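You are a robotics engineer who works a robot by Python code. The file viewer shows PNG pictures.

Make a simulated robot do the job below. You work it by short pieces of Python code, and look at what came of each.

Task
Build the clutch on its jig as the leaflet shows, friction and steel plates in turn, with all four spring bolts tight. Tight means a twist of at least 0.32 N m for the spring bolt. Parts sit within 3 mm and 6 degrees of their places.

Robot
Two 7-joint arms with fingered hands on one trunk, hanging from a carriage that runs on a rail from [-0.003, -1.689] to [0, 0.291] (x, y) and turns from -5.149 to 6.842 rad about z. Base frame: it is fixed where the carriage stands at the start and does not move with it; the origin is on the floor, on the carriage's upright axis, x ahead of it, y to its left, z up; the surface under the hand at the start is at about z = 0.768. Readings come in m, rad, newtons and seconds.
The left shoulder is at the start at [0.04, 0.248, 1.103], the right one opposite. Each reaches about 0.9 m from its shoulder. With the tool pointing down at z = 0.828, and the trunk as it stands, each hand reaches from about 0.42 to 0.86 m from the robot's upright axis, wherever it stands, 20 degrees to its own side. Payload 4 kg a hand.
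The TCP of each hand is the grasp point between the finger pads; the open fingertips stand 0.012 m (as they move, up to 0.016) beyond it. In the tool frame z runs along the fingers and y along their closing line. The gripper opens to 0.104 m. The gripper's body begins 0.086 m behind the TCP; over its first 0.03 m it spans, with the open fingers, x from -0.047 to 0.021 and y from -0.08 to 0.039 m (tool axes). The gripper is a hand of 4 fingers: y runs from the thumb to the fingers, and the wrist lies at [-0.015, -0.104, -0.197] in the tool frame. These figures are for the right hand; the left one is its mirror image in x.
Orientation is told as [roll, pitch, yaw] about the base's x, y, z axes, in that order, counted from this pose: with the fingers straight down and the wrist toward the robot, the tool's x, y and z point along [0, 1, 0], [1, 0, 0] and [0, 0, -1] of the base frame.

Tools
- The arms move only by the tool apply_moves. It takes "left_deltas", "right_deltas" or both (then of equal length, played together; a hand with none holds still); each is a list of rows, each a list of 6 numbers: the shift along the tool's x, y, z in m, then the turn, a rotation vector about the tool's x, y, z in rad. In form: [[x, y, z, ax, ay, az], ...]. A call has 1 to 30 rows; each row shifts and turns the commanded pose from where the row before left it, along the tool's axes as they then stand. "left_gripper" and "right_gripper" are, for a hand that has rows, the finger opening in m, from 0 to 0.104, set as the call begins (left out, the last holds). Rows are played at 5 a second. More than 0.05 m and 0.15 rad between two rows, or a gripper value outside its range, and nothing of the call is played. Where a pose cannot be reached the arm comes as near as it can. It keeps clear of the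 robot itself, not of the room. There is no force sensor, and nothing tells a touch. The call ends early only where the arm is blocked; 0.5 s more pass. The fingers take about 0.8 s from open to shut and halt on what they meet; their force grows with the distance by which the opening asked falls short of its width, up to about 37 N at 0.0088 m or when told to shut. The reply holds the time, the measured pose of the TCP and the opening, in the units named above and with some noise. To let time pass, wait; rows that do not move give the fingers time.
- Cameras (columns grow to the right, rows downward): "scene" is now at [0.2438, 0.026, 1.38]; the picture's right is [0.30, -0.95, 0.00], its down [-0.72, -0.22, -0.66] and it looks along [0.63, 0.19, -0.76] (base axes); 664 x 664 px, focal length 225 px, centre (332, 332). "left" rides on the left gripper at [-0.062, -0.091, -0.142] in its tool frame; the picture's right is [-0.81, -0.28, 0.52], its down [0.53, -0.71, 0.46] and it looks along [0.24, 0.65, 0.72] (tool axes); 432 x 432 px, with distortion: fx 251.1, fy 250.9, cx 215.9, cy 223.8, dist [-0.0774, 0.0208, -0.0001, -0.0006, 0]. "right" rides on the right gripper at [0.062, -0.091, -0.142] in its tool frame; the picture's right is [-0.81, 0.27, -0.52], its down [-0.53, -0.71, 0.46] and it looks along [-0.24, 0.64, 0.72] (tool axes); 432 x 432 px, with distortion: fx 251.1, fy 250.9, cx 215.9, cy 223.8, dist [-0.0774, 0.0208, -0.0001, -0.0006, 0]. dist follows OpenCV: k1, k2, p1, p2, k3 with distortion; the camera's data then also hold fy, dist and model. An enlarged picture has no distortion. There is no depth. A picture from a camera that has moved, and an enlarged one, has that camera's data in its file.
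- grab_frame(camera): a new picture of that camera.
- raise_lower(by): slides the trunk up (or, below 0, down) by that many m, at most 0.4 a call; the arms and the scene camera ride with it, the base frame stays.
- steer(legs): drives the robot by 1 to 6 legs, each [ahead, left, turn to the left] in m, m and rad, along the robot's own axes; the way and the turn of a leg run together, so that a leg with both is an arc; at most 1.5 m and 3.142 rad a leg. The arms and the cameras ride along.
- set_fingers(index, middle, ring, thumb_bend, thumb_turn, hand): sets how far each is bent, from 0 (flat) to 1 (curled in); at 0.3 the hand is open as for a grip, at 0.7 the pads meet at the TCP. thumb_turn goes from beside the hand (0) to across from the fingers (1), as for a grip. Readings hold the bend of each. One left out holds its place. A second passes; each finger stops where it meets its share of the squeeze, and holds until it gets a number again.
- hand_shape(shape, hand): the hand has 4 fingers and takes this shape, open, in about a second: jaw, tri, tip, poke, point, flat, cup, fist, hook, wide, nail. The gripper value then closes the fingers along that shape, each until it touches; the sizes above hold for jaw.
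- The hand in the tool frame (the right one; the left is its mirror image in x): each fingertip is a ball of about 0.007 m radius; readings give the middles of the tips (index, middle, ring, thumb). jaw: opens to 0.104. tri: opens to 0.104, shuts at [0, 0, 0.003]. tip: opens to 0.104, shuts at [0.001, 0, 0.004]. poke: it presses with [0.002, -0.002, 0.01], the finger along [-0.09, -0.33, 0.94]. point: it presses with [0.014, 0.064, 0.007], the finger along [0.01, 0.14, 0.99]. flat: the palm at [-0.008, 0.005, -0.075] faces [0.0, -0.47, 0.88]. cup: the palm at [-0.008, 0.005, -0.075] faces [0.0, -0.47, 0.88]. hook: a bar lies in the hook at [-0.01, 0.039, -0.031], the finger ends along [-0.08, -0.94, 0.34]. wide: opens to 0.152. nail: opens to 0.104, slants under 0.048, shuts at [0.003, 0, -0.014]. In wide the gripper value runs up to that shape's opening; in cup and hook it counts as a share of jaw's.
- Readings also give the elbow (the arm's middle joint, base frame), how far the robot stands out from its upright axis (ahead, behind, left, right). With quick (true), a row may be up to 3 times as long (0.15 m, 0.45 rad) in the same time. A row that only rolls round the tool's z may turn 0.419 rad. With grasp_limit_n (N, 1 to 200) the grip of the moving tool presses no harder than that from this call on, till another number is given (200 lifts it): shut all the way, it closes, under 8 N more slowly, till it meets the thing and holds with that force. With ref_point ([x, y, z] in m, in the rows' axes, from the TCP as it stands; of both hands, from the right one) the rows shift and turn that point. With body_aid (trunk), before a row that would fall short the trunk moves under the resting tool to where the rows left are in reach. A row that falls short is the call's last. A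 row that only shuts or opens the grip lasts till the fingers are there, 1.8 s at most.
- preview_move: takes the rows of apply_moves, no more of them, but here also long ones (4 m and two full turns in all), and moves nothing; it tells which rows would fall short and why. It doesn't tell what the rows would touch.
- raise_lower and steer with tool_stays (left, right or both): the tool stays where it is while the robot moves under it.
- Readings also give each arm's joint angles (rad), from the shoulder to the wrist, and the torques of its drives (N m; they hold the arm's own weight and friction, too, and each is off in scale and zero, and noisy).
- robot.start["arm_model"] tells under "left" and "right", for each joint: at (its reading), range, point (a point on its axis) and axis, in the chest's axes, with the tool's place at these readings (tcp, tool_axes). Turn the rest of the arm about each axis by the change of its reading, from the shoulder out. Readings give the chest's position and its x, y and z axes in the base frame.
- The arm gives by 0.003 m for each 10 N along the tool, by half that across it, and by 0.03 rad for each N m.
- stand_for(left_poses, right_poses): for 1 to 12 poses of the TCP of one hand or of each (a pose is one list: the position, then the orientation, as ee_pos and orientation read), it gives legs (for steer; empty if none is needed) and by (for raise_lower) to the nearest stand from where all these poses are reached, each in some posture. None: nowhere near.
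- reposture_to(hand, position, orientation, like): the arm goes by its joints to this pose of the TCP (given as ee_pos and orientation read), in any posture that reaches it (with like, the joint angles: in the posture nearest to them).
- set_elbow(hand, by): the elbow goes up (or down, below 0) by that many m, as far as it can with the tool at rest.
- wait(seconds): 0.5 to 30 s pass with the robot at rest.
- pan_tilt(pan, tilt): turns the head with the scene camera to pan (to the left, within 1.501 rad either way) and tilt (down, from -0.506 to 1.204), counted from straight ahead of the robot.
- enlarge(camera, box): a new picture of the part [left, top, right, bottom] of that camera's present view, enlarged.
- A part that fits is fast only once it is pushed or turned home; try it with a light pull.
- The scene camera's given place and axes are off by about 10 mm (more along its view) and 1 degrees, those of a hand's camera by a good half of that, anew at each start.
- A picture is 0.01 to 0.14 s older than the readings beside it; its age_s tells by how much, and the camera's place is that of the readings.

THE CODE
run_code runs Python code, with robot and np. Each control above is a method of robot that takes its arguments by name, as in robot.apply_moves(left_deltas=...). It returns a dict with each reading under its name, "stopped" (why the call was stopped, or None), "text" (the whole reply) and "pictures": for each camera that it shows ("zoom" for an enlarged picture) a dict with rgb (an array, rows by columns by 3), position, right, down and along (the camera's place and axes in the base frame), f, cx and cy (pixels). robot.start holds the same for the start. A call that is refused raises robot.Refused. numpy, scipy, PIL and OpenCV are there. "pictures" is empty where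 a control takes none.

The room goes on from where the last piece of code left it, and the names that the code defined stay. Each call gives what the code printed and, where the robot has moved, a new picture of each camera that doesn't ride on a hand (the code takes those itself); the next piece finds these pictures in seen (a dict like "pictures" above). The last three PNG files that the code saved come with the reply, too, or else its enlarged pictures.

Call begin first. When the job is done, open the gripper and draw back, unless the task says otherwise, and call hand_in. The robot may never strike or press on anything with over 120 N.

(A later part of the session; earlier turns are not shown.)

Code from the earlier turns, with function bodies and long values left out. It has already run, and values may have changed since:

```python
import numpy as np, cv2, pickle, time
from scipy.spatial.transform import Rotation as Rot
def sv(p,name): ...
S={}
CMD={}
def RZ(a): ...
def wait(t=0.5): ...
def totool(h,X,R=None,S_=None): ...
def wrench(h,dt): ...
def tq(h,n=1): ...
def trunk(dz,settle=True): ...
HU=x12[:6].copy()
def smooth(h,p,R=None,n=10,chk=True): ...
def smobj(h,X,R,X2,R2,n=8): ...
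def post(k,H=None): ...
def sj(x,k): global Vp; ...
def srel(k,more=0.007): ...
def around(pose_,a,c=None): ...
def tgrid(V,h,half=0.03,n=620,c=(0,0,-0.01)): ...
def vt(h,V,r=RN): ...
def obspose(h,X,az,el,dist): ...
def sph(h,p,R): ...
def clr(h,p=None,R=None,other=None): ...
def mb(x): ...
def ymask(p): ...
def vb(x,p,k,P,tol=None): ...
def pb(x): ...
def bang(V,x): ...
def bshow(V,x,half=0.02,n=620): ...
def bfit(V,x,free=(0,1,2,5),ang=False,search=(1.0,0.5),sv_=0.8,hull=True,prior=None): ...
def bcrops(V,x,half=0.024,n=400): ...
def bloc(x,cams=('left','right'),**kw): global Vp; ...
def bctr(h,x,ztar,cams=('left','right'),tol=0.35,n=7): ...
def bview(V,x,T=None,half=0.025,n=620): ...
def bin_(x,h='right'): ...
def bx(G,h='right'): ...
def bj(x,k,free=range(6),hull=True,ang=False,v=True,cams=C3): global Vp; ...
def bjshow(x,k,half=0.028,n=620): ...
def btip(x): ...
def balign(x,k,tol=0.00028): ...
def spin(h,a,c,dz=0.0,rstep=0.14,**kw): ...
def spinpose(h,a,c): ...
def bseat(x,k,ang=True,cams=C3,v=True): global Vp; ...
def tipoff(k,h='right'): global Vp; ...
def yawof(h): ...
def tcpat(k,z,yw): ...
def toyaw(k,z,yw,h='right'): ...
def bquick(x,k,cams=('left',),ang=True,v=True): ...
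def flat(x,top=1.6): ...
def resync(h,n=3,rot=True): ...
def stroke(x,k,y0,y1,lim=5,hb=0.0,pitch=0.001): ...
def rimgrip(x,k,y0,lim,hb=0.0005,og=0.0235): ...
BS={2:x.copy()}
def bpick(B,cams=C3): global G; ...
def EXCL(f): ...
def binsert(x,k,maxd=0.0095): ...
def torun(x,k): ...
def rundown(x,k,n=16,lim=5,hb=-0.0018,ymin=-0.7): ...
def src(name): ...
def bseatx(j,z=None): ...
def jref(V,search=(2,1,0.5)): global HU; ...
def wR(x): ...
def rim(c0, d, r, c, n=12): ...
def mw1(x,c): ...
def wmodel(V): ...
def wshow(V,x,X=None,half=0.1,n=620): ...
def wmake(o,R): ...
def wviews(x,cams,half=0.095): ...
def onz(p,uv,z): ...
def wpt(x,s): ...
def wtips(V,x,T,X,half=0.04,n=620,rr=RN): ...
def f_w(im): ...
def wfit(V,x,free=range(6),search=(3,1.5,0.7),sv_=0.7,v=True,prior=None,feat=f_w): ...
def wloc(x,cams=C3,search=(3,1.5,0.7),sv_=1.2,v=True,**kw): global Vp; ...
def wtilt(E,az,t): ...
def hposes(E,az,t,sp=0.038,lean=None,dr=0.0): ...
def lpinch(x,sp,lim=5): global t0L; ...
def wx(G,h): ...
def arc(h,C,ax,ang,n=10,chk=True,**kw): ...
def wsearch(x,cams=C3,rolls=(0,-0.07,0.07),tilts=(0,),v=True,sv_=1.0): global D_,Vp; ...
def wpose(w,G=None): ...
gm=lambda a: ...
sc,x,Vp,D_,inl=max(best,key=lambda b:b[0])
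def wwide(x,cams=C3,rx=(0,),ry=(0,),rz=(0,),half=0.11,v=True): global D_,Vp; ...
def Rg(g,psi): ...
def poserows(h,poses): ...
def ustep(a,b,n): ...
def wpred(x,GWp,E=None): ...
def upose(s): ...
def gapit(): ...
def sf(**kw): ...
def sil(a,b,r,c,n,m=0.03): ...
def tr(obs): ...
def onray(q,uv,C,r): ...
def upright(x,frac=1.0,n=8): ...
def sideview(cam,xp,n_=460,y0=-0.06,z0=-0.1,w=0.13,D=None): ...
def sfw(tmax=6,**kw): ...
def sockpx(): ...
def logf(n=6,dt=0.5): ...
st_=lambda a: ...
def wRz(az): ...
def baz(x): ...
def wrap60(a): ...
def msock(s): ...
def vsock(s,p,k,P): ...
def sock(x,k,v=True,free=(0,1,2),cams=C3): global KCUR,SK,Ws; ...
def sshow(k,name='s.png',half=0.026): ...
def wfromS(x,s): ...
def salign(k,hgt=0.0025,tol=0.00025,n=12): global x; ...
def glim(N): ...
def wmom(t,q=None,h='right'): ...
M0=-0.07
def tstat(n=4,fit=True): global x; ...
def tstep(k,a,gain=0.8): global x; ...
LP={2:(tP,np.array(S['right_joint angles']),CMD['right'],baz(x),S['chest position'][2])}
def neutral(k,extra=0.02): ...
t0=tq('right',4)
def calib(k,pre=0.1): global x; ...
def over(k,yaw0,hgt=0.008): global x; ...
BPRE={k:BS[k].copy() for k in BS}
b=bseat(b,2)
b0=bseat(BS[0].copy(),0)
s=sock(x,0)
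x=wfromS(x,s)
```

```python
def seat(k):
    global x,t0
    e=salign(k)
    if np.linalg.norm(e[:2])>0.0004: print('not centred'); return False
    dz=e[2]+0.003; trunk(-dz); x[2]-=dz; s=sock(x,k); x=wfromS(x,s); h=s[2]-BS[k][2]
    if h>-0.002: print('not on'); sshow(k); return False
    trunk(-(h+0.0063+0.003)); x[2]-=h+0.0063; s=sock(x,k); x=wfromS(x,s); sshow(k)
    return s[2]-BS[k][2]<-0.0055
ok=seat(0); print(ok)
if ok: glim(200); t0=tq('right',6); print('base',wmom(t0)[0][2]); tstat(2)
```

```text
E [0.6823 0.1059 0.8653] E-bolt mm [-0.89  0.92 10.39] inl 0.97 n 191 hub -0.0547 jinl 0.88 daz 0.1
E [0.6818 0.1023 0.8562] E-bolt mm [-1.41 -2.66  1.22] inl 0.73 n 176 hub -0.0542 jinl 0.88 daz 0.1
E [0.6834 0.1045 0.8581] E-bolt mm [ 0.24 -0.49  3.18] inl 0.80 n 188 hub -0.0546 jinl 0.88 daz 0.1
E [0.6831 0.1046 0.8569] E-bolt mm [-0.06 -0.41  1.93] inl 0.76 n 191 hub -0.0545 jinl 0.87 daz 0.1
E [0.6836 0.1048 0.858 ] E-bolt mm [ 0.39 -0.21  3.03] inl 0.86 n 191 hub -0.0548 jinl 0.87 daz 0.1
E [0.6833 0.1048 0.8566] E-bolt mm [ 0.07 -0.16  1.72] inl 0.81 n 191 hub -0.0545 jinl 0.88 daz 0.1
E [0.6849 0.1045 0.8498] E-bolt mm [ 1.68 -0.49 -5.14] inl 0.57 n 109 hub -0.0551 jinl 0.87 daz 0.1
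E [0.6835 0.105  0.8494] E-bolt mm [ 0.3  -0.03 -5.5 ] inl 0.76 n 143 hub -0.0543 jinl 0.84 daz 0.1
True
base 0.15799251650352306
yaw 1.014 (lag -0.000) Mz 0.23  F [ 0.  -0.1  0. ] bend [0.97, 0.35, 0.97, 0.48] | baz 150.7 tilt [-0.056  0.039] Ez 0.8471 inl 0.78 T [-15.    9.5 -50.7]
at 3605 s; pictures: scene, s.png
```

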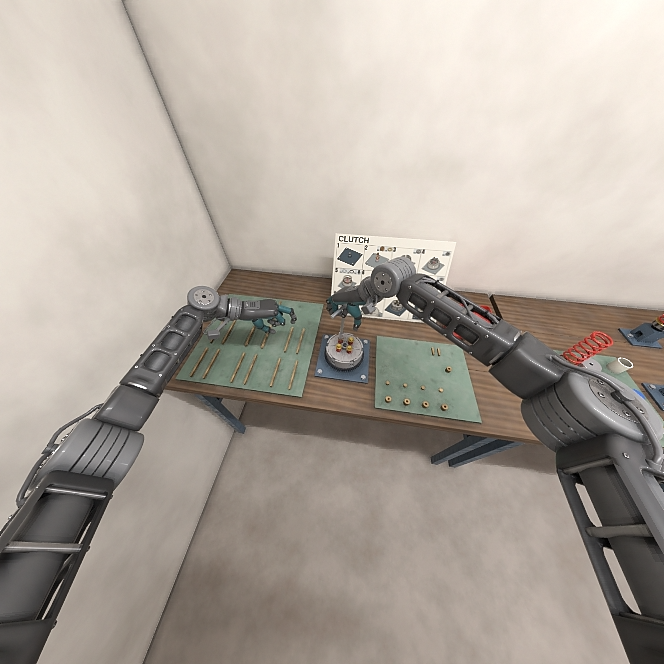

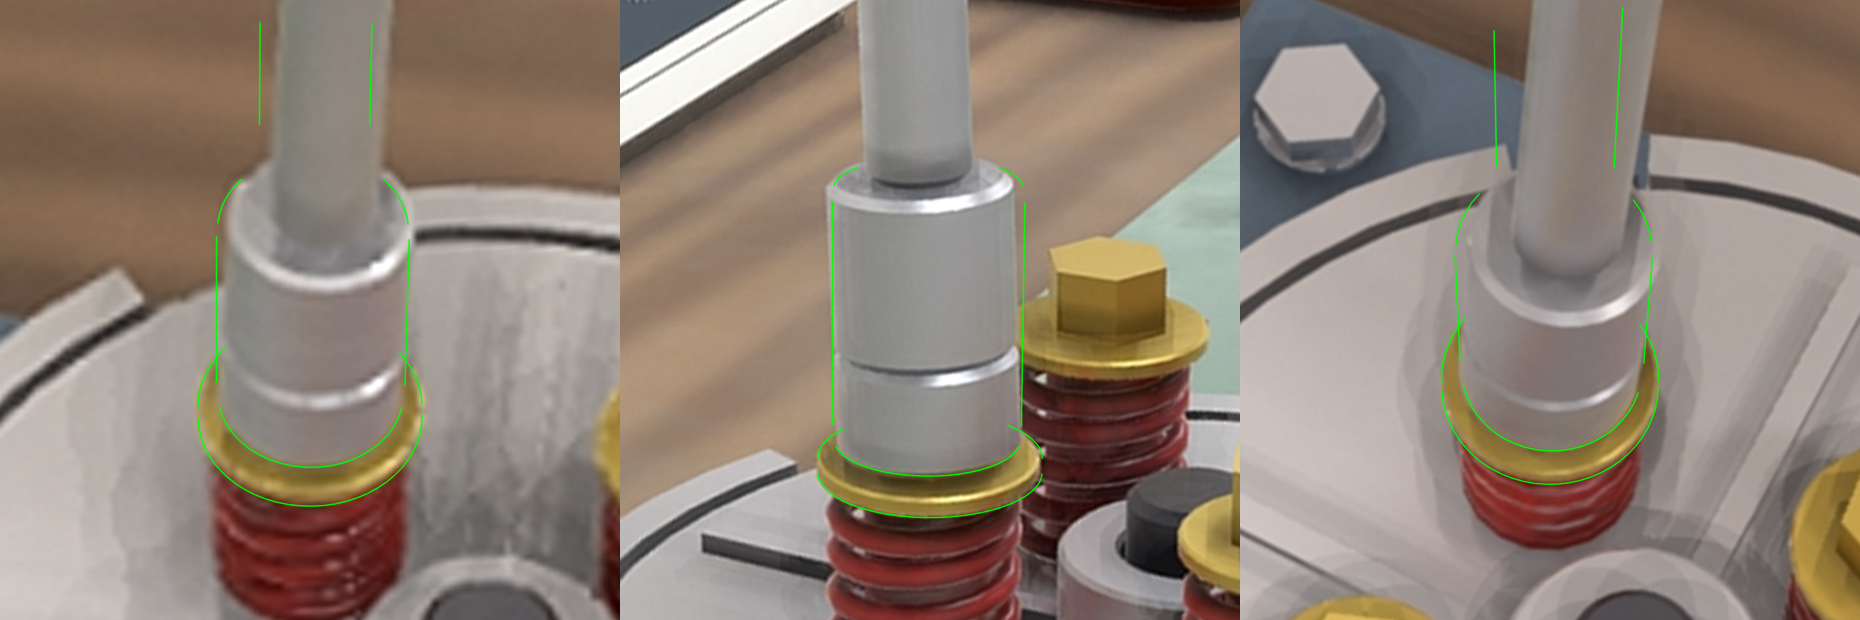

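```python
sv(wshow(Vp,x),'w0.png'); print(np.array(S['right_fingertips'])*1000)
d=np.r_[wR(x)[:2,2]*0.142,0]; print(d)
smooth('right',CMD['right'][0]+d*0.95,None,n=8); x=wmake(np.r_[post(0)[:2],x[2]],wRz(baz(x))); tstat(4)
s=sock(x,0); sshow(0); sv(wshow(Vp,x),'w.png')
```

```text
[[  1.8  -9.8 -53.8]
 [-10.5  53.4   4. ]
 [-21.9  -9.1 -58.1]
 [ -6.9 -39.1   2.4]]
[-0.008   0.0056  0.    ]
yaw 1.015 (lag 0.001) Mz 0.17  F [ 0.3 -0.3  0.5] bend [0.97, 0.35, 0.97, 0.48] | baz 149.9 tilt [-0.008  0.002] Ez 0.8471 inl 0.77 T [-14.2   8.4 -50.2]
E [0.683  0.1052 0.8455] E-bolt mm [-0.17  0.22 -9.45] inl 0.76 n 179 hub -0.0536 jinl 0.87 daz 1.2
at 3609 s; pictures: scene, w0.png, s.png, w.png
```

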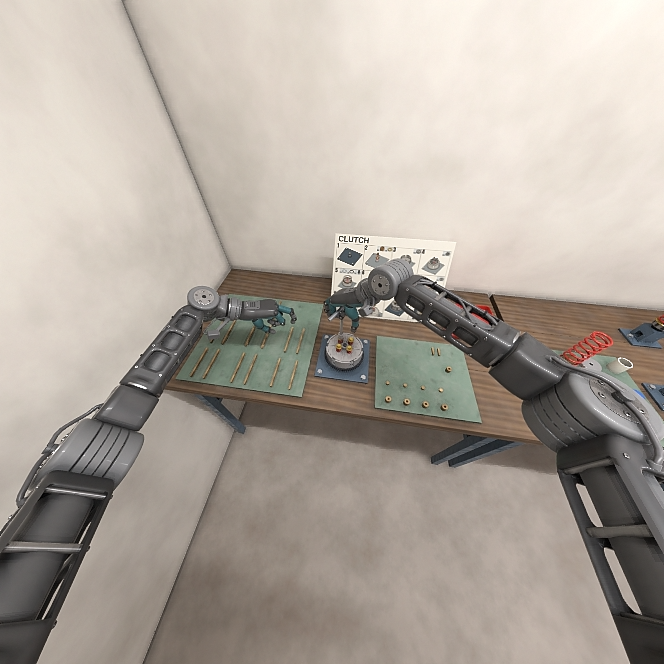

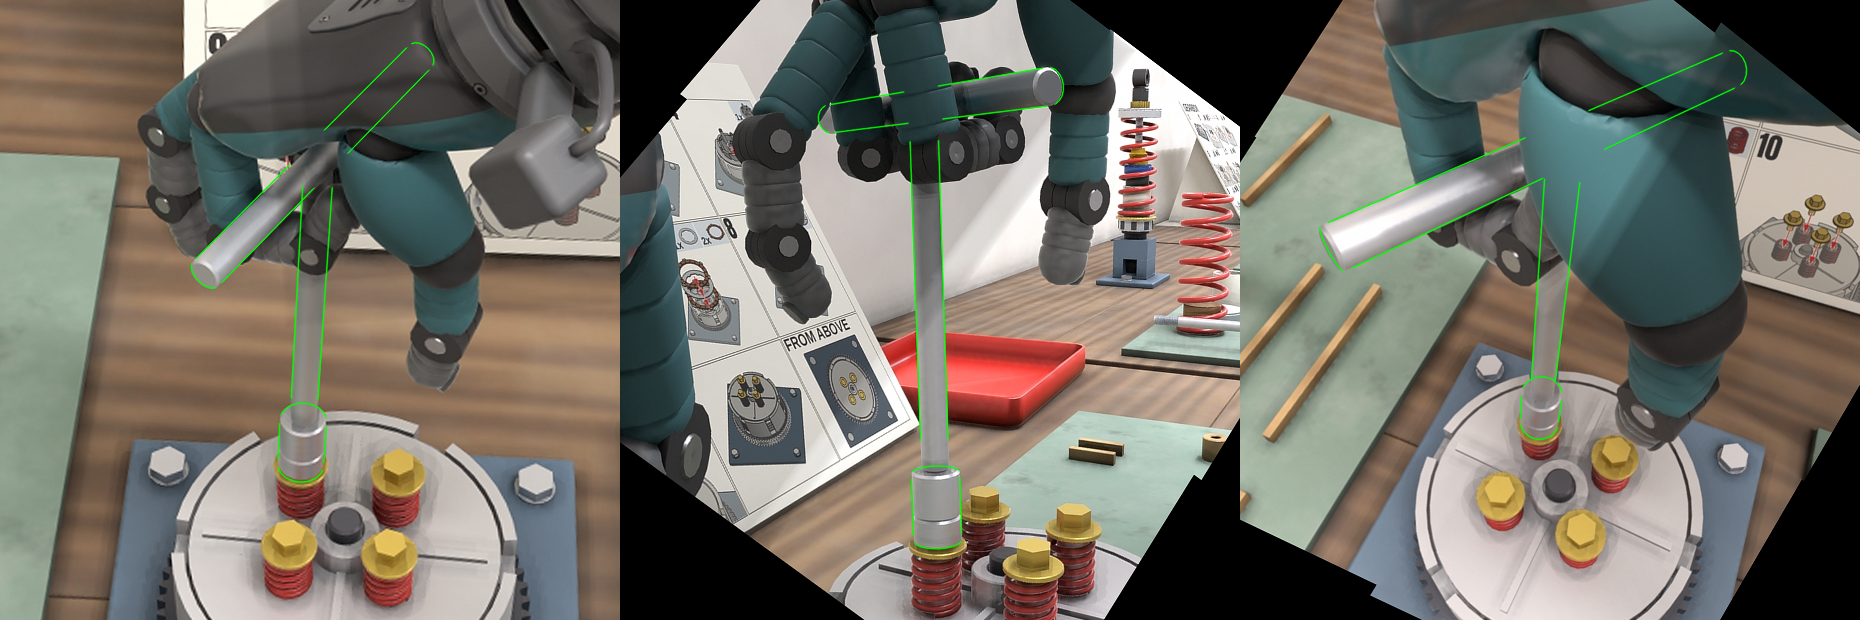

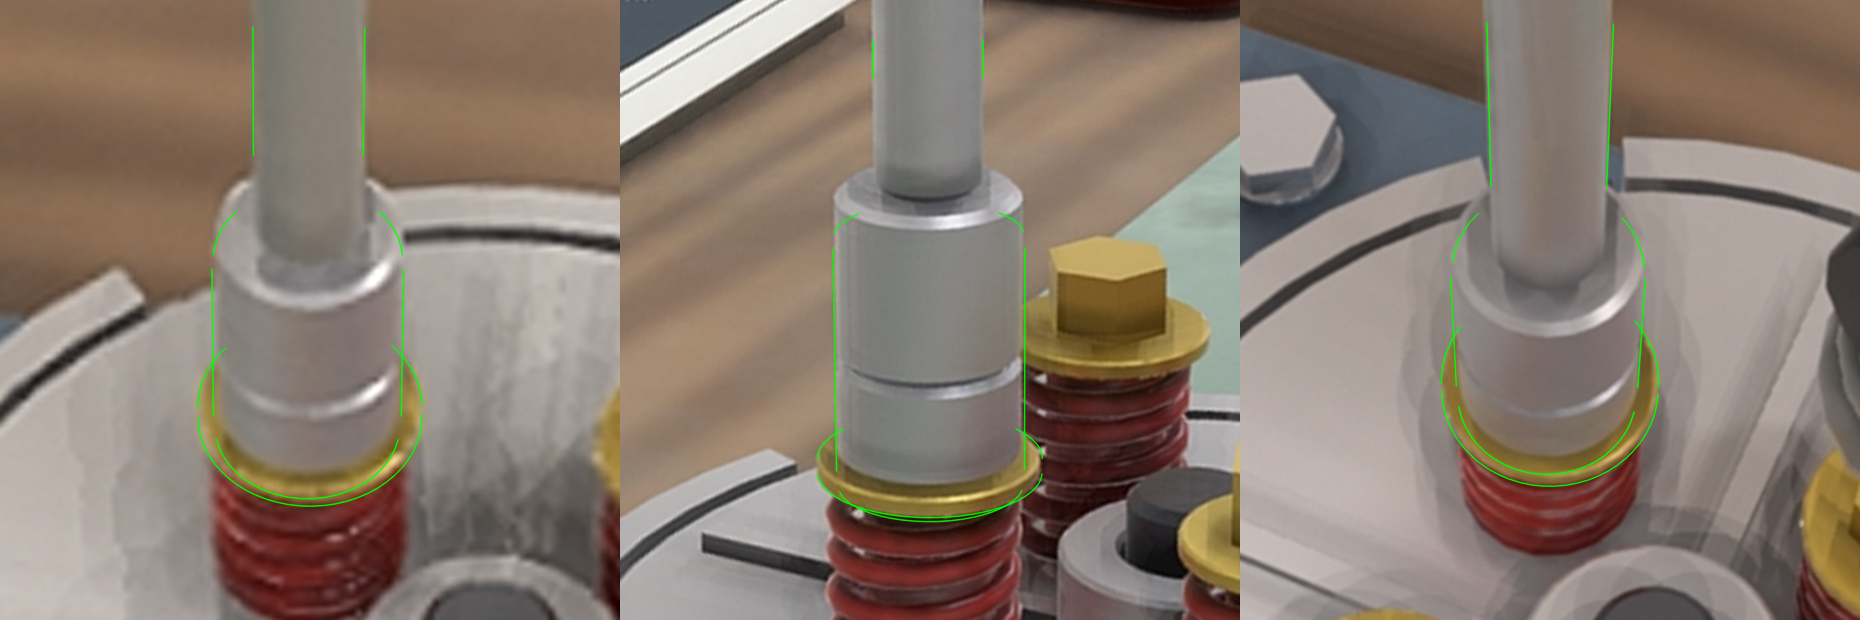

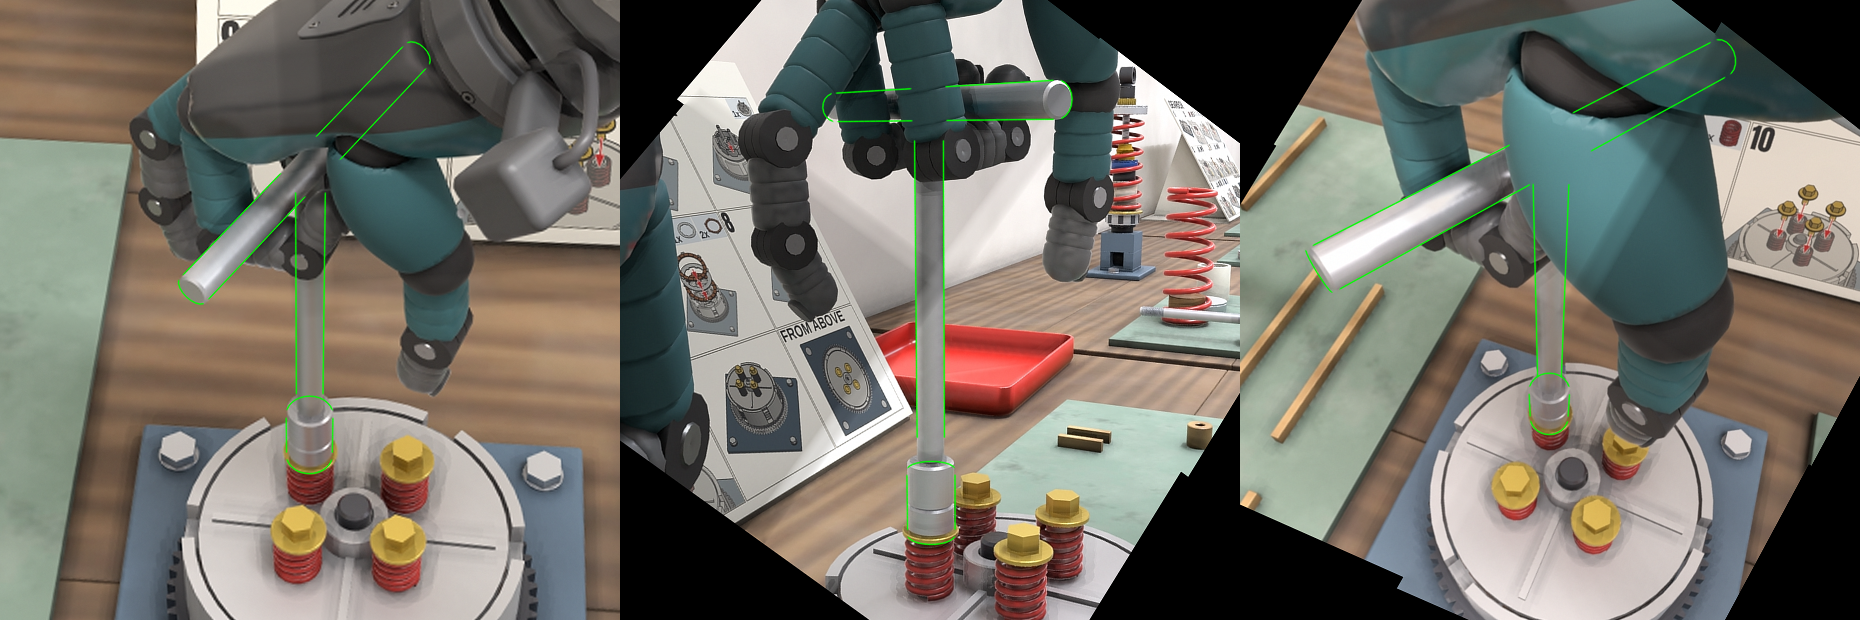

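```python
print(S['right_joint angles'],np.linalg.inv(wmom(t0)[1].T)[2].round(2))
trunk(-0.002)
R=CMD['right'][1]; smooth('right',CMD['right'][0]+R@np.array([-0.006,0.002,0])*[1,1,0],None,n=8); tstat(2)
for i in range(3):
    tstep(0,-0.09); m=tstat(3)
    if np.linalg.norm(wR(x)[:2,2])>0.05: break
sv(wshow(Vp,x),'w.png')
```

```text
[1.429, 0.396, -1.414, 1.18, 1.545, -0.995, -0.127] [ 0.69 -0.13 -1.18]
yaw 1.015 (lag 0.001) Mz 0.15  F [0.5 0.  0.6] bend [0.97, 0.35, 0.97, 0.48] | baz 150.3 tilt [ 0.001 -0.001] Ez 0.8458 inl 0.83 T [ -9.1   6.8 -50.3]
yaw 0.929 (lag 0.005) Mz 0.14  F [ 0.  -0.4  0.6] bend [0.97, 0.35, 0.97, 0.48] | baz 150.0 tilt [-0.007  0.001] Ez 0.8471 inl 0.76 T [ -6.4   6.7 -52.9]
yaw 0.839 (lag 0.005) Mz 0.12  F [-0.3 -0.3  1.1] bend [0.97, 0.35, 0.97, 0.48] | baz 147.8 tilt [0.005 0.002] Ez 0.8465 inl 0.80 T [ -8.6   7.  -49.8]
yaw 0.749 (lag 0.005) Mz 0.19  F [-0.6 -0.   1. ] bend [0.97, 0.35, 0.97, 0.48] | baz 146.1 tilt [0.    0.009] Ez 0.8465 inl 0.83 T [ -7.9   5.2 -51. ]
at 3620 s; pictures: scene, w.png
```

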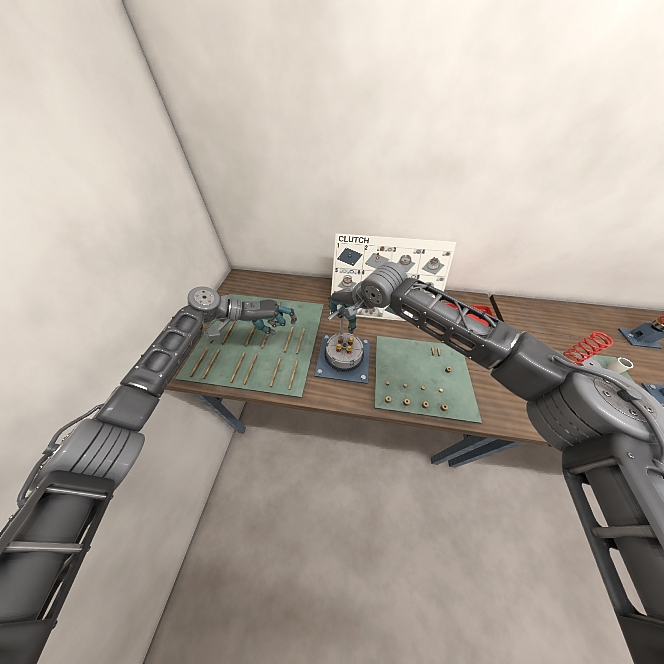

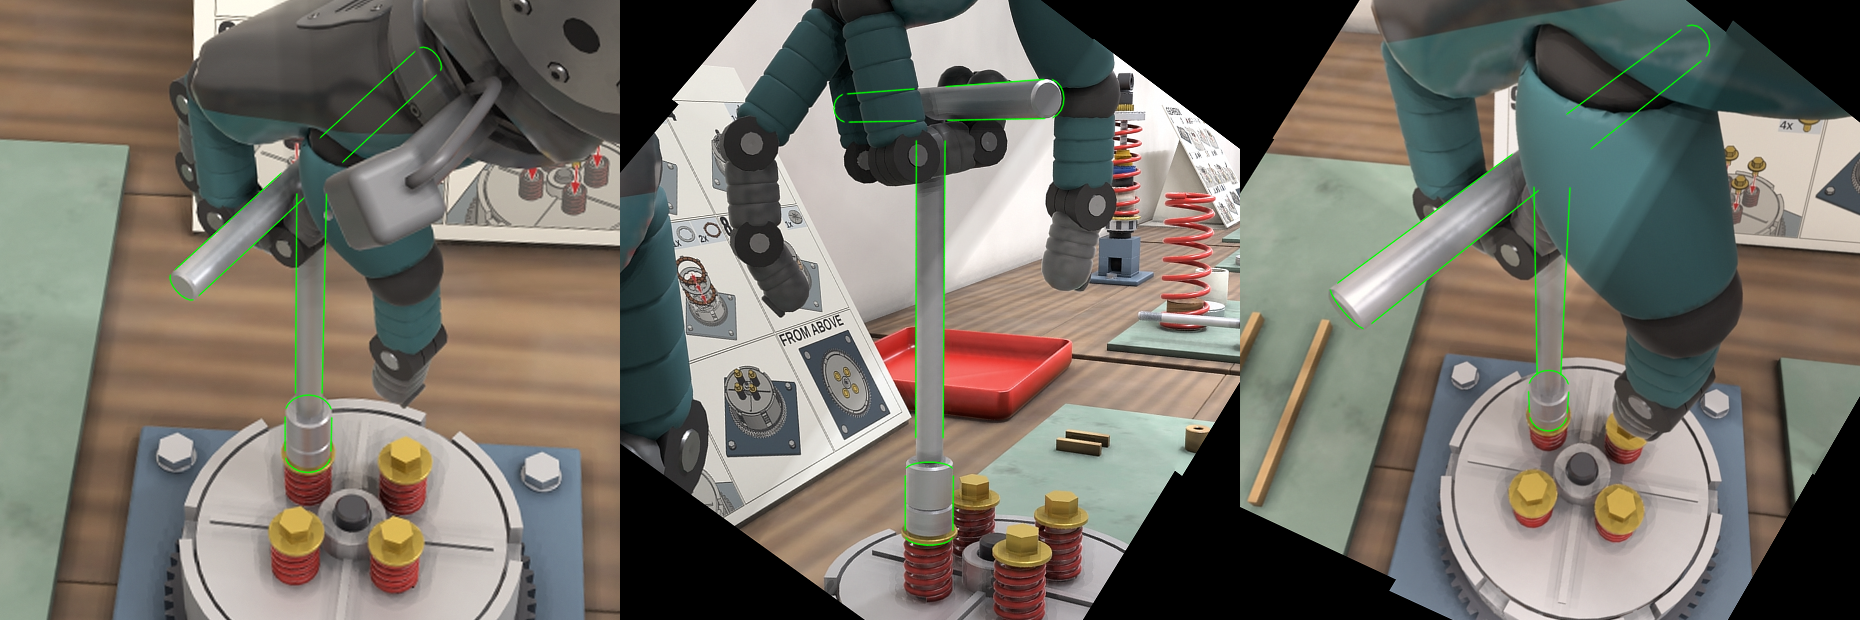

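```python
def tighten(k,goal=0.74,maxn=14):
    a0=baz(x)+wrap60(BS[k][5]-baz(x)); m=0
    for i in range(maxn):
        tstep(k,-0.06 if m<0.5 else -0.04); m=tstat(4 if m<0.4 else 6); tr=np.degrees(a0-baz(x))
        if np.linalg.norm(wR(x)[:2,2])>0.05 or wpt(x,0.142)[2]>0.8500 or wfit.inl<0.55: print('check'); return False
        if m>goal: break
    tP=tq('right',12); LP[k]=(tP,np.array(S['right_joint angles']),CMD['right'],baz(x),S['chest position'][2]); print('peak %.2f bar turned %.1f'%(wmom(tP)[0][2]-M0,tr)); return m>goal
ok=tighten(0,0.76); sv(wshow(Vp,x),'w.png')
```

```text
yaw 0.690 (lag 0.006) Mz 0.11  F [-0.6 -0.6  0.9] bend [0.97, 0.35, 0.97, 0.48] | baz 143.9 tilt [-0.003  0.003] Ez 0.8467 inl 0.75 T [ -8.5   5.2 -51.6]
yaw 0.627 (lag 0.003) Mz 0.18  F [-0.7 -0.7  1.2] bend [0.97, 0.35, 0.97, 0.48] | baz 141.5 tilt [-0.003  0.002] Ez 0.8466 inl 0.74 T [ -8.2   6.1 -51.8]
yaw 0.576 (lag 0.012) Mz 0.19  F [-0.7 -1.4  1.2] bend [0.97, 0.35, 0.97, 0.48] | baz 138.9 tilt [-0.001 -0.   ] Ez 0.8464 inl 0.78 T [ -8.4   4.6 -51.4]
yaw 0.518 (lag 0.014) Mz 0.23  F [-1.4 -0.6 -0.6] bend [0.97, 0.35, 0.97, 0.48] | baz 136.7 tilt [0.004 0.001] Ez 0.8462 inl 0.78 T [ -8.7   5.4 -50.9]
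yaw 0.456 (lag 0.012) Mz 0.25  F [-1.5 -1.1 -0.7] bend [0.97, 0.35, 0.97, 0.48] | baz 134.4 tilt [ 0.005 -0.002] Ez 0.8460 inl 0.82 T [-10.3   6.1 -51.3]
yaw 0.400 (lag 0.016) Mz 0.39  F [-1.2 -0.1  0.7] bend [0.97, 0.35, 0.97, 0.48] | baz 131.8 tilt [0.002 0.002] Ez 0.8462 inl 0.80 T [ -9.1   5.6 -52.5]
yaw 0.341 (lag 0.017) Mz 0.37  F [-1.8 -0.5 -0.8] bend [0.97, 0.35, 0.97, 0.48] | baz 129.4 tilt [ 0.002 -0.001] Ez 0.8462 inl 0.82 T [-10.3   6.3 -51.7]
yaw 0.282 (lag 0.018) Mz 0.42  F [-1.9  0.1 -1.1] bend [0.97, 0.35, 0.97, 0.48] | baz 126.8 tilt [ 0.004 -0.001] Ez 0.8463 inl 0.76 T [-10.    5.1 -52.1]
yaw 0.223 (lag 0.019) Mz 0.58  F [-1.8  0.4 -1.2] bend [0.97, 0.35, 0.97, 0.48] | baz 124.2 tilt [-0.009  0.009] Ez 0.8463 inl 0.74 T [ -9.4   4.3 -52.3]
yaw 0.189 (lag 0.025) Mz 0.45  F [-1.  -1.1 -1. ] bend [0.97, 0.35, 0.96, 0.48] | baz 122.3 tilt [-0.007  0.006] Ez 0.8466 inl 0.69 T [-10.    4.8 -52.2]
yaw 0.123 (lag 0.019) Mz 0.51  F [-0.2 -0.6 -1.2] bend [0.97, 0.35, 0.97, 0.48] | baz 119.1 tilt [-0.001  0.006] Ez 0.8464 inl 0.77 T [-10.4   4.8 -52. ]
yaw 0.086 (lag 0.022) Mz 0.56  F [ 0.1 -0.4 -1.7] bend [0.97, 0.35, 0.97, 0.48] | baz 117.4 tilt [ 0.012 -0.004] Ez 0.8462 inl 0.84 T [-10.5   3.8 -51. ]
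yaw 0.055 (lag 0.031) Mz 0.67  F [-1.1 -0.3 -1.4] bend [0.97, 0.35, 0.97, 0.48] | baz 117.1 tilt [ 0.003 -0.006] Ez 0.8462 inl 0.85 T [ -8.5   3.7 -53. ]
yaw 0.019 (lag 0.035) Mz 1.06  F [-0.3  0.7 -1.9] bend [0.97, 0.35, 0.96, 0.48] | baz 116.9 tilt [ 0.002 -0.001] Ez 0.8461 inl 0.82 T [-10.9   3.6 -52. ]
peak 1.02 bar turned 31.8
at 3673 s; pictures: scene, w.png
```

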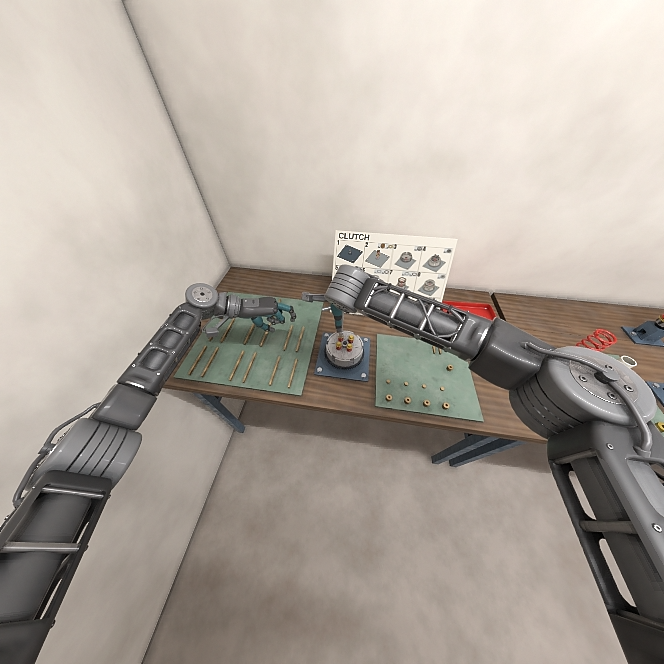

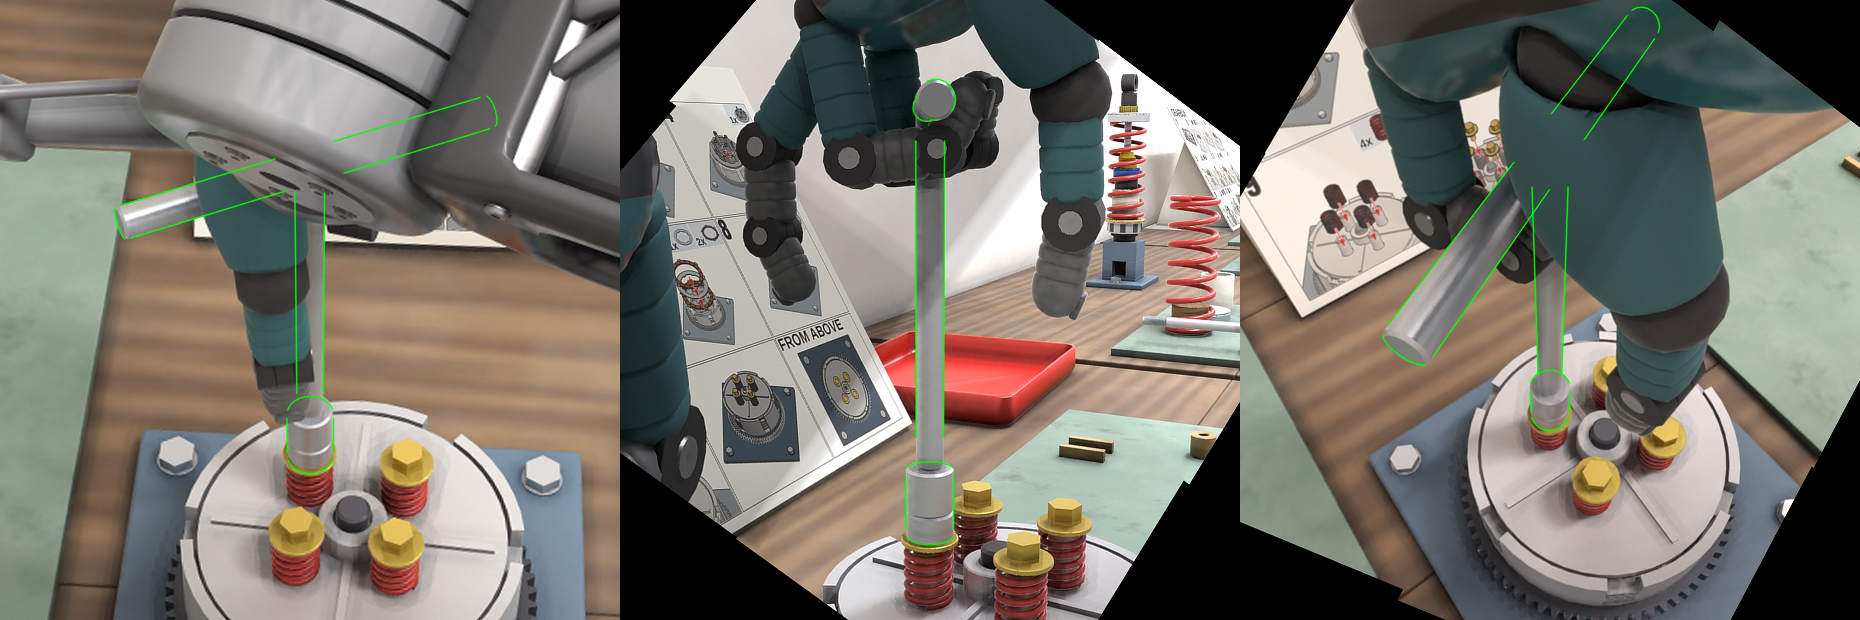

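```python
def unload(k):
    global x,t0
    for i in range(4):
        tstep(k,0.08,gain=0.5); m=tstat(2)
        if m<0.12 and i>=1: break
    neutral(k); tstat(2); glim(2); wait(1.0); t0=tq('right',4); tstat(2)
    for i in range(2):
        trunk(0.008); x[2]+=0.004*(i+1); tstat(2)
        if wrench('right',tq('right',2)-t0)[2]<-5: print('pulling'); return False
    trunk(0.015); x[2]+=0.015; x=wloc(x,search=(6,3,1.5,0.7)); return wpt(x,0.142)[2]>0.868
ok=unload(0); print(ok)
if ok:
    calib(0); x=wloc(x); KCUR=0; b=BS[0].copy(); b[5]-=np.radians(27); b=bseat(b,0); print('turned deg %.1f top %.4f'%(np.degrees(b[5]-BPRE[0][5]),b[2])); sv(bjshow(b,0),'b.png')
sv(wshow(Vp,x),'w.png') if not ok else None
```

```text
yaw 0.081 (lag 0.017) Mz 0.48  F [-0.9 -0.9 -1.4] bend [0.97, 0.35, 0.97, 0.48] | baz 117.5 tilt [ 0.005 -0.003] Ez 0.8461 inl 0.81 T [ -9.6   3.7 -52.1]
yaw 0.156 (lag 0.012) Mz 0.14  F [-1.9 -0.9 -1.3] bend [0.97, 0.35, 0.97, 0.48] | baz 118.3 tilt [-0.006  0.004] Ez 0.8469 inl 0.74 T [-10.2   3.5 -53.4]
yaw 0.231 (lag 0.007) Mz -0.04  F [-1.9 -1.3 -1.3] bend [0.97, 0.35, 0.97, 0.48] | baz 118.9 tilt [-0.008  0.003] Ez 0.8465 inl 0.72 T [-10.4   3.9 -51.2]
neutral turn 0.276 shift [-5.1 -9.6  0. ]
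yaw 0.501 (lag 0.000) Mz 0.04  F [-1.7 -1.   1.1] bend [0.98, 0.35, 0.97, 0.48] | baz 121.0 tilt [0.008 0.005] Ez 0.8459 inl 0.83 T [ -4.8   9.  -50.1]
yaw 0.501 (lag 0.000) Mz 0.01  F [ 0.4  0.  -0.1] bend [0.98, 0.35, 0.97, 0.49] | baz 120.9 tilt [0.01  0.006] Ez 0.8470 inl 0.78 T [ -4.5   9.2 -51.1]
yaw 0.501 (lag 0.000) Mz 0.00  F [ 0.2 -0.3 -0.5] bend [0.98, 0.35, 0.97, 0.49] | baz 120.7 tilt [0.007 0.002] Ez 0.8526 inl 0.83 T [ -5.9   8.4 -49.6]
yaw 0.501 (lag 0.000) Mz -0.04  F [ 0.1 -0.4 -1.3] bend [0.98, 0.35, 0.97, 0.49] | baz 119.8 tilt [-0.011 -0.012] Ez 0.8607 inl 0.78 T [ -5.5   8.  -49.1]
T [0.6822 0.1054 1.0173] shaft [-0.016 -0.016 -1.   ] bar [-0.497  0.868 -0.006] inl 0.71 n 411
True
dq [-0.006 -0.005  0.007 -0.002 -0.013 -0.017  0.025] dz 0.032 dt [ 0.77  0.55  1.21 -0.69  0.08 -0.47  0.91]
F [ 1.18  0.63 -1.99] M at T [-0.22 -0.04  0.91] wrist-only 1.05
T [0.6872 0.1101 1.0176] shaft [-0.012 -0.003 -1.   ] bar [-0.012  1.    -0.003] inl 0.87 n 376
top 0.85484 gap to post mm 0.86 ang -29.283 inl 0.90 n 297 ref 0.88 hub -0.056
turned deg -26.3 top 0.8548
at 3706 s; pictures: scene, b.png
```

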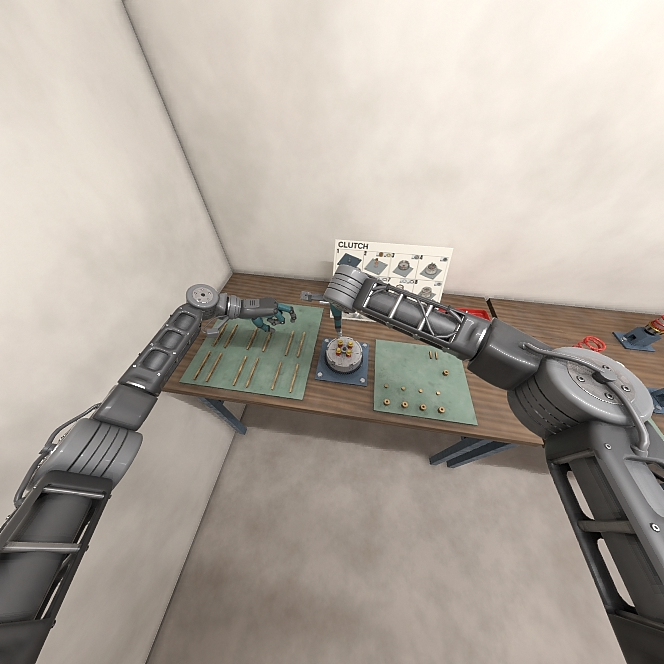

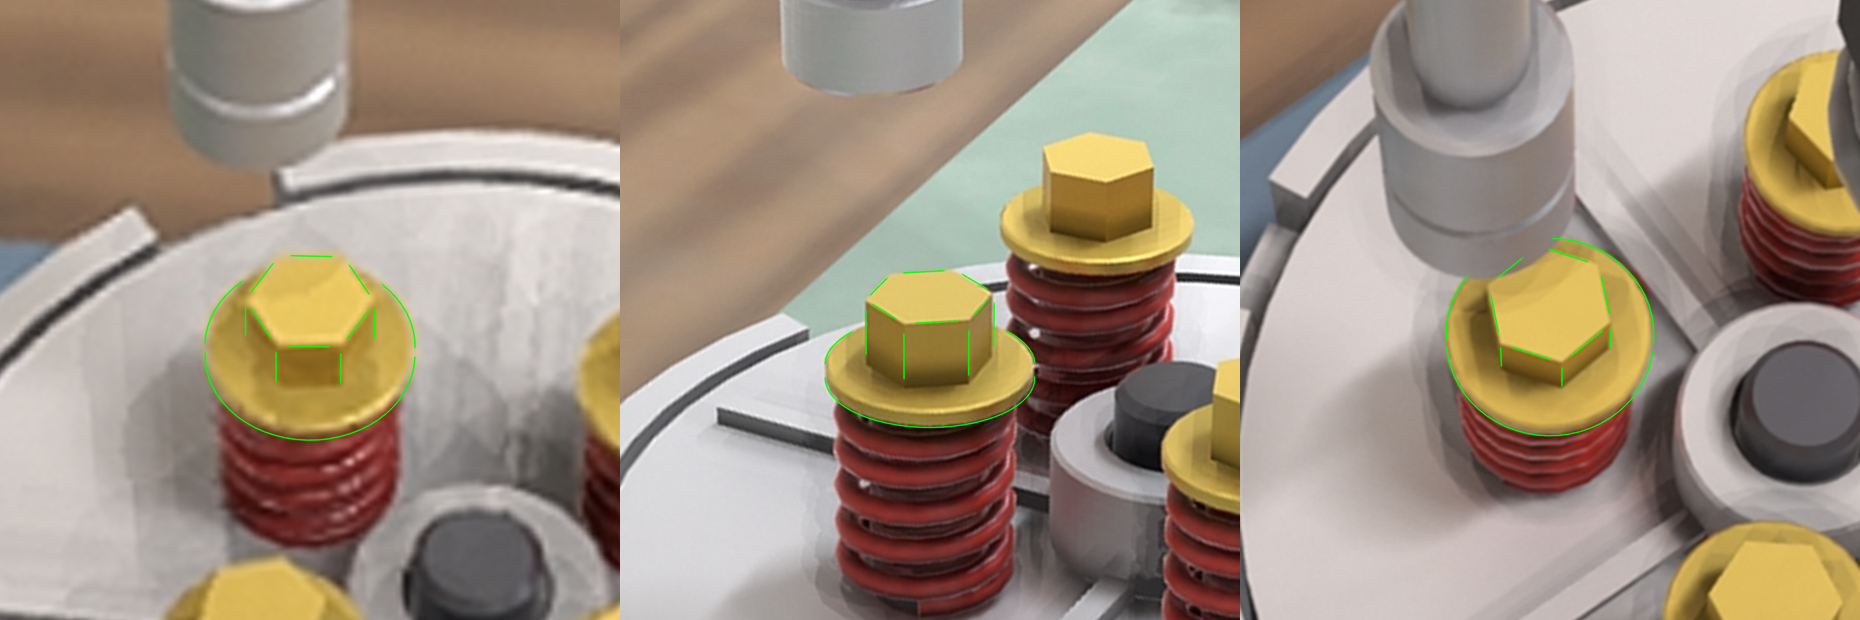

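```python
BS[0]=b.copy(); KCUR=1; b1=bseat(BS[1].copy(),1); print(np.degrees(b1[5]-BS[1][5])); BS[1][5]=(BS[1][5]+b1[5])/2; KCUR=None
def wloc2():
    global x
    x=wloc(x,v=False,search=(6,3,1.5,0.7)); x[2]+=0.002
def seat(k):
    global x,t0
    e=salign(k,hgt=0.003)
    if np.linalg.norm(e[:2])>0.0004: print('not centred'); return False
    dz=e[2]+0.003; trunk(-dz); x[2]-=dz; tstat(1); wloc2(); s=sock(x,k); x=wfromS(x,s); h=s[2]-BS[k][2]
    if h>-0.002: print('not on'); sshow(k); return False
    trunk(-(h+0.0063+0.003)); x[2]-=h+0.0063; tstat(1); wloc2(); s=sock(x,k); x=wfromS(x,s); sshow(k)
    return s[2]-BS[k][2]<-0.005
x=wloc(x,v=False); over(1,0.8,hgt=0.006)
ok=seat(1); print(ok)
```

```text
top 0.85494 gap to post mm 0.95 ang -26.933 inl 0.91 n 304 ref 0.86 hub -0.056
-0.032969236045255035
T [0.6507 0.1081 1.0187] shaft [-0.005 -0.009 -1.   ] bar [-0.721  0.693 -0.002] inl 0.78 n 419
yaw 0.794 daz -0.8 {'table': 166, 'jig': 126, 'posts': 88, 'leaf': 265, 'hand': 106}
T [0.65   0.1074 1.0032] shaft [ 0.    -0.003 -1.   ] bar [-0.735  0.678 -0.002] inl 0.83 n 398
daz 0.4
E [0.6492 0.1069 0.8632] E-bolt mm [-0.06  0.11  8.28] inl 0.87 n 195 hub -0.0500 jinl 0.89 daz 0.4
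E [0.6479 0.106  0.8572] E-bolt mm [-1.32 -0.8   2.24] inl 0.82 n 207 hub -0.0496 jinl 0.90 daz 0.4
E [0.6491 0.1066 0.8586] E-bolt mm [-0.17 -0.23  3.7 ] inl 0.88 n 194 hub -0.0503 jinl 0.90 daz 0.4
E [0.6487 0.1073 0.8571] E-bolt mm [-0.55  0.5   2.22] inl 0.93 n 194 hub -0.0493 jinl 0.90 daz 0.4
E [0.6493 0.1073 0.8583] E-bolt mm [0.03 0.48 3.34] inl 0.74 n 185 hub -0.0501 jinl 0.89 daz 0.4
E [0.6486 0.1068 0.8568] E-bolt mm [-0.62  0.    1.85] inl 0.83 n 197 hub -0.0493 jinl 0.89 daz 0.4
E [0.6504 0.1076 0.8585] E-bolt mm [1.17 0.85 3.53] inl 0.95 n 189 hub -0.0498 jinl 0.89 daz 0.4
E [0.6497 0.107  0.8571] E-bolt mm [0.47 0.19 2.17] inl 0.89 n 190 hub -0.0489 jinl 0.90 daz 0.4
E [0.6488 0.1066 0.8589] E-bolt mm [-0.39 -0.18  3.94] inl 0.86 n 194 hub -0.0494 jinl 0.89 daz 0.4
E [0.6497 0.1072 0.8574] E-bolt mm [0.43 0.43 2.44] inl 0.90 n 196 hub -0.0503 jinl 0.90 daz 0.4
E [0.6486 0.1066 0.8592] E-bolt mm [-0.59 -0.19  4.28] inl 0.90 n 197 hub -0.0499 jinl 0.89 daz 0.4
E [0.6485 0.1066 0.8574] E-bolt mm [-0.72 -0.2   2.44] inl 0.90 n 195 hub -0.0505 jinl 0.90 daz 0.4
E [0.6499 0.1073 0.8584] E-bolt mm [0.65 0.48 3.43] inl 0.95 n 189 hub -0.0503 jinl 0.89 daz 0.4
not centred
False
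at 3733 s; pictures: scene, 15540_zoom.png, 15542_zoom.png, 15544_zoom.png
```

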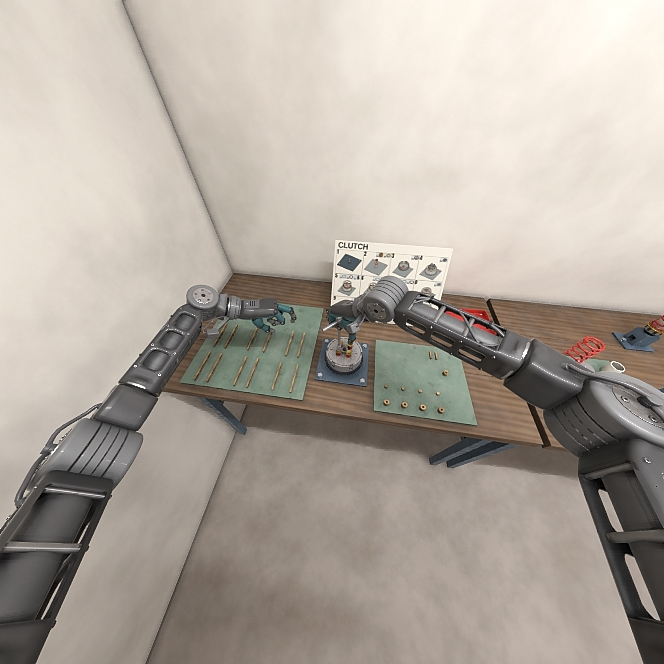

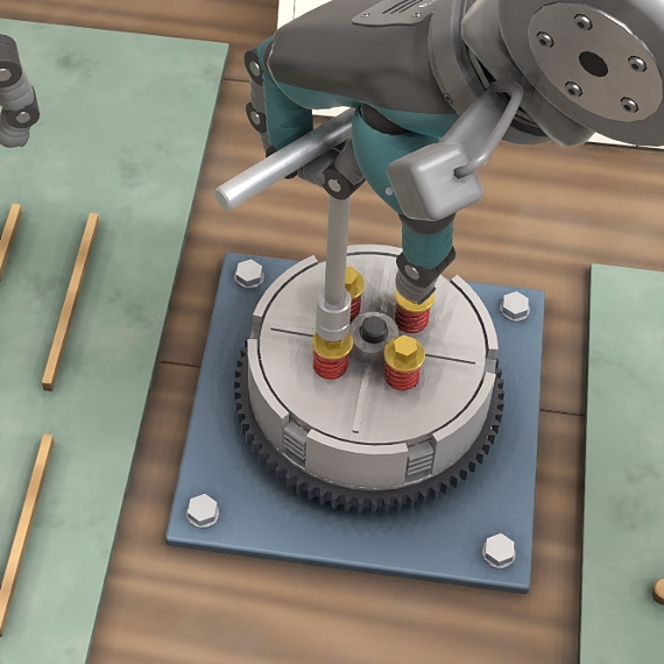

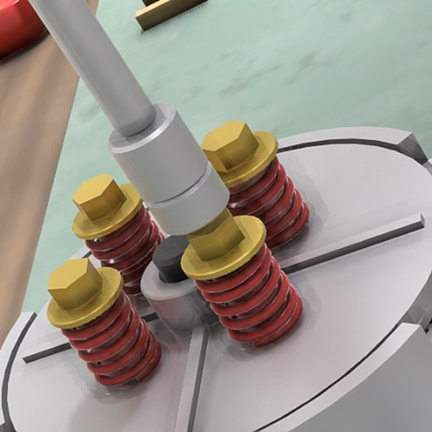

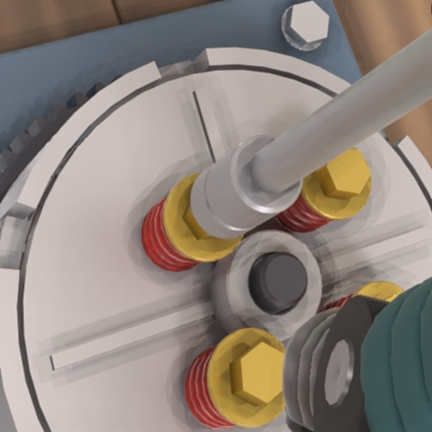

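```python
for i in range(6):
    wait(0.5 if i<3 else 2.0); s=sock(x,1)
```

```text
E [0.6498 0.1073 0.8588] E-bolt mm [0.53 0.56 3.86] inl 0.89 n 195 hub -0.0502 jinl 0.89 daz 0.4
E [0.6497 0.1072 0.8588] E-bolt mm [0.5  0.42 3.87] inl 0.92 n 193 hub -0.0500 jinl 0.89 daz 0.4
E [0.6496 0.1071 0.8587] E-bolt mm [0.33 0.29 3.8 ] inl 0.93 n 195 hub -0.0502 jinl 0.89 daz 0.4
E [0.6492 0.1068 0.8588] E-bolt mm [-0.    0.02  3.84] inl 0.91 n 196 hub -0.0494 jinl 0.90 daz 0.4
E [0.6493 0.1069 0.8587] E-bolt mm [0.1  0.13 3.82] inl 0.92 n 193 hub -0.0495 jinl 0.89 daz 0.4
E [0.6494 0.107  0.8587] E-bolt mm [0.17 0.2  3.81] inl 0.92 n 195 hub -0.0497 jinl 0.89 daz 0.4
at 3741 s; pictures: scene, 15583_zoom.png, 15585_zoom.png, 15587_zoom.png
```

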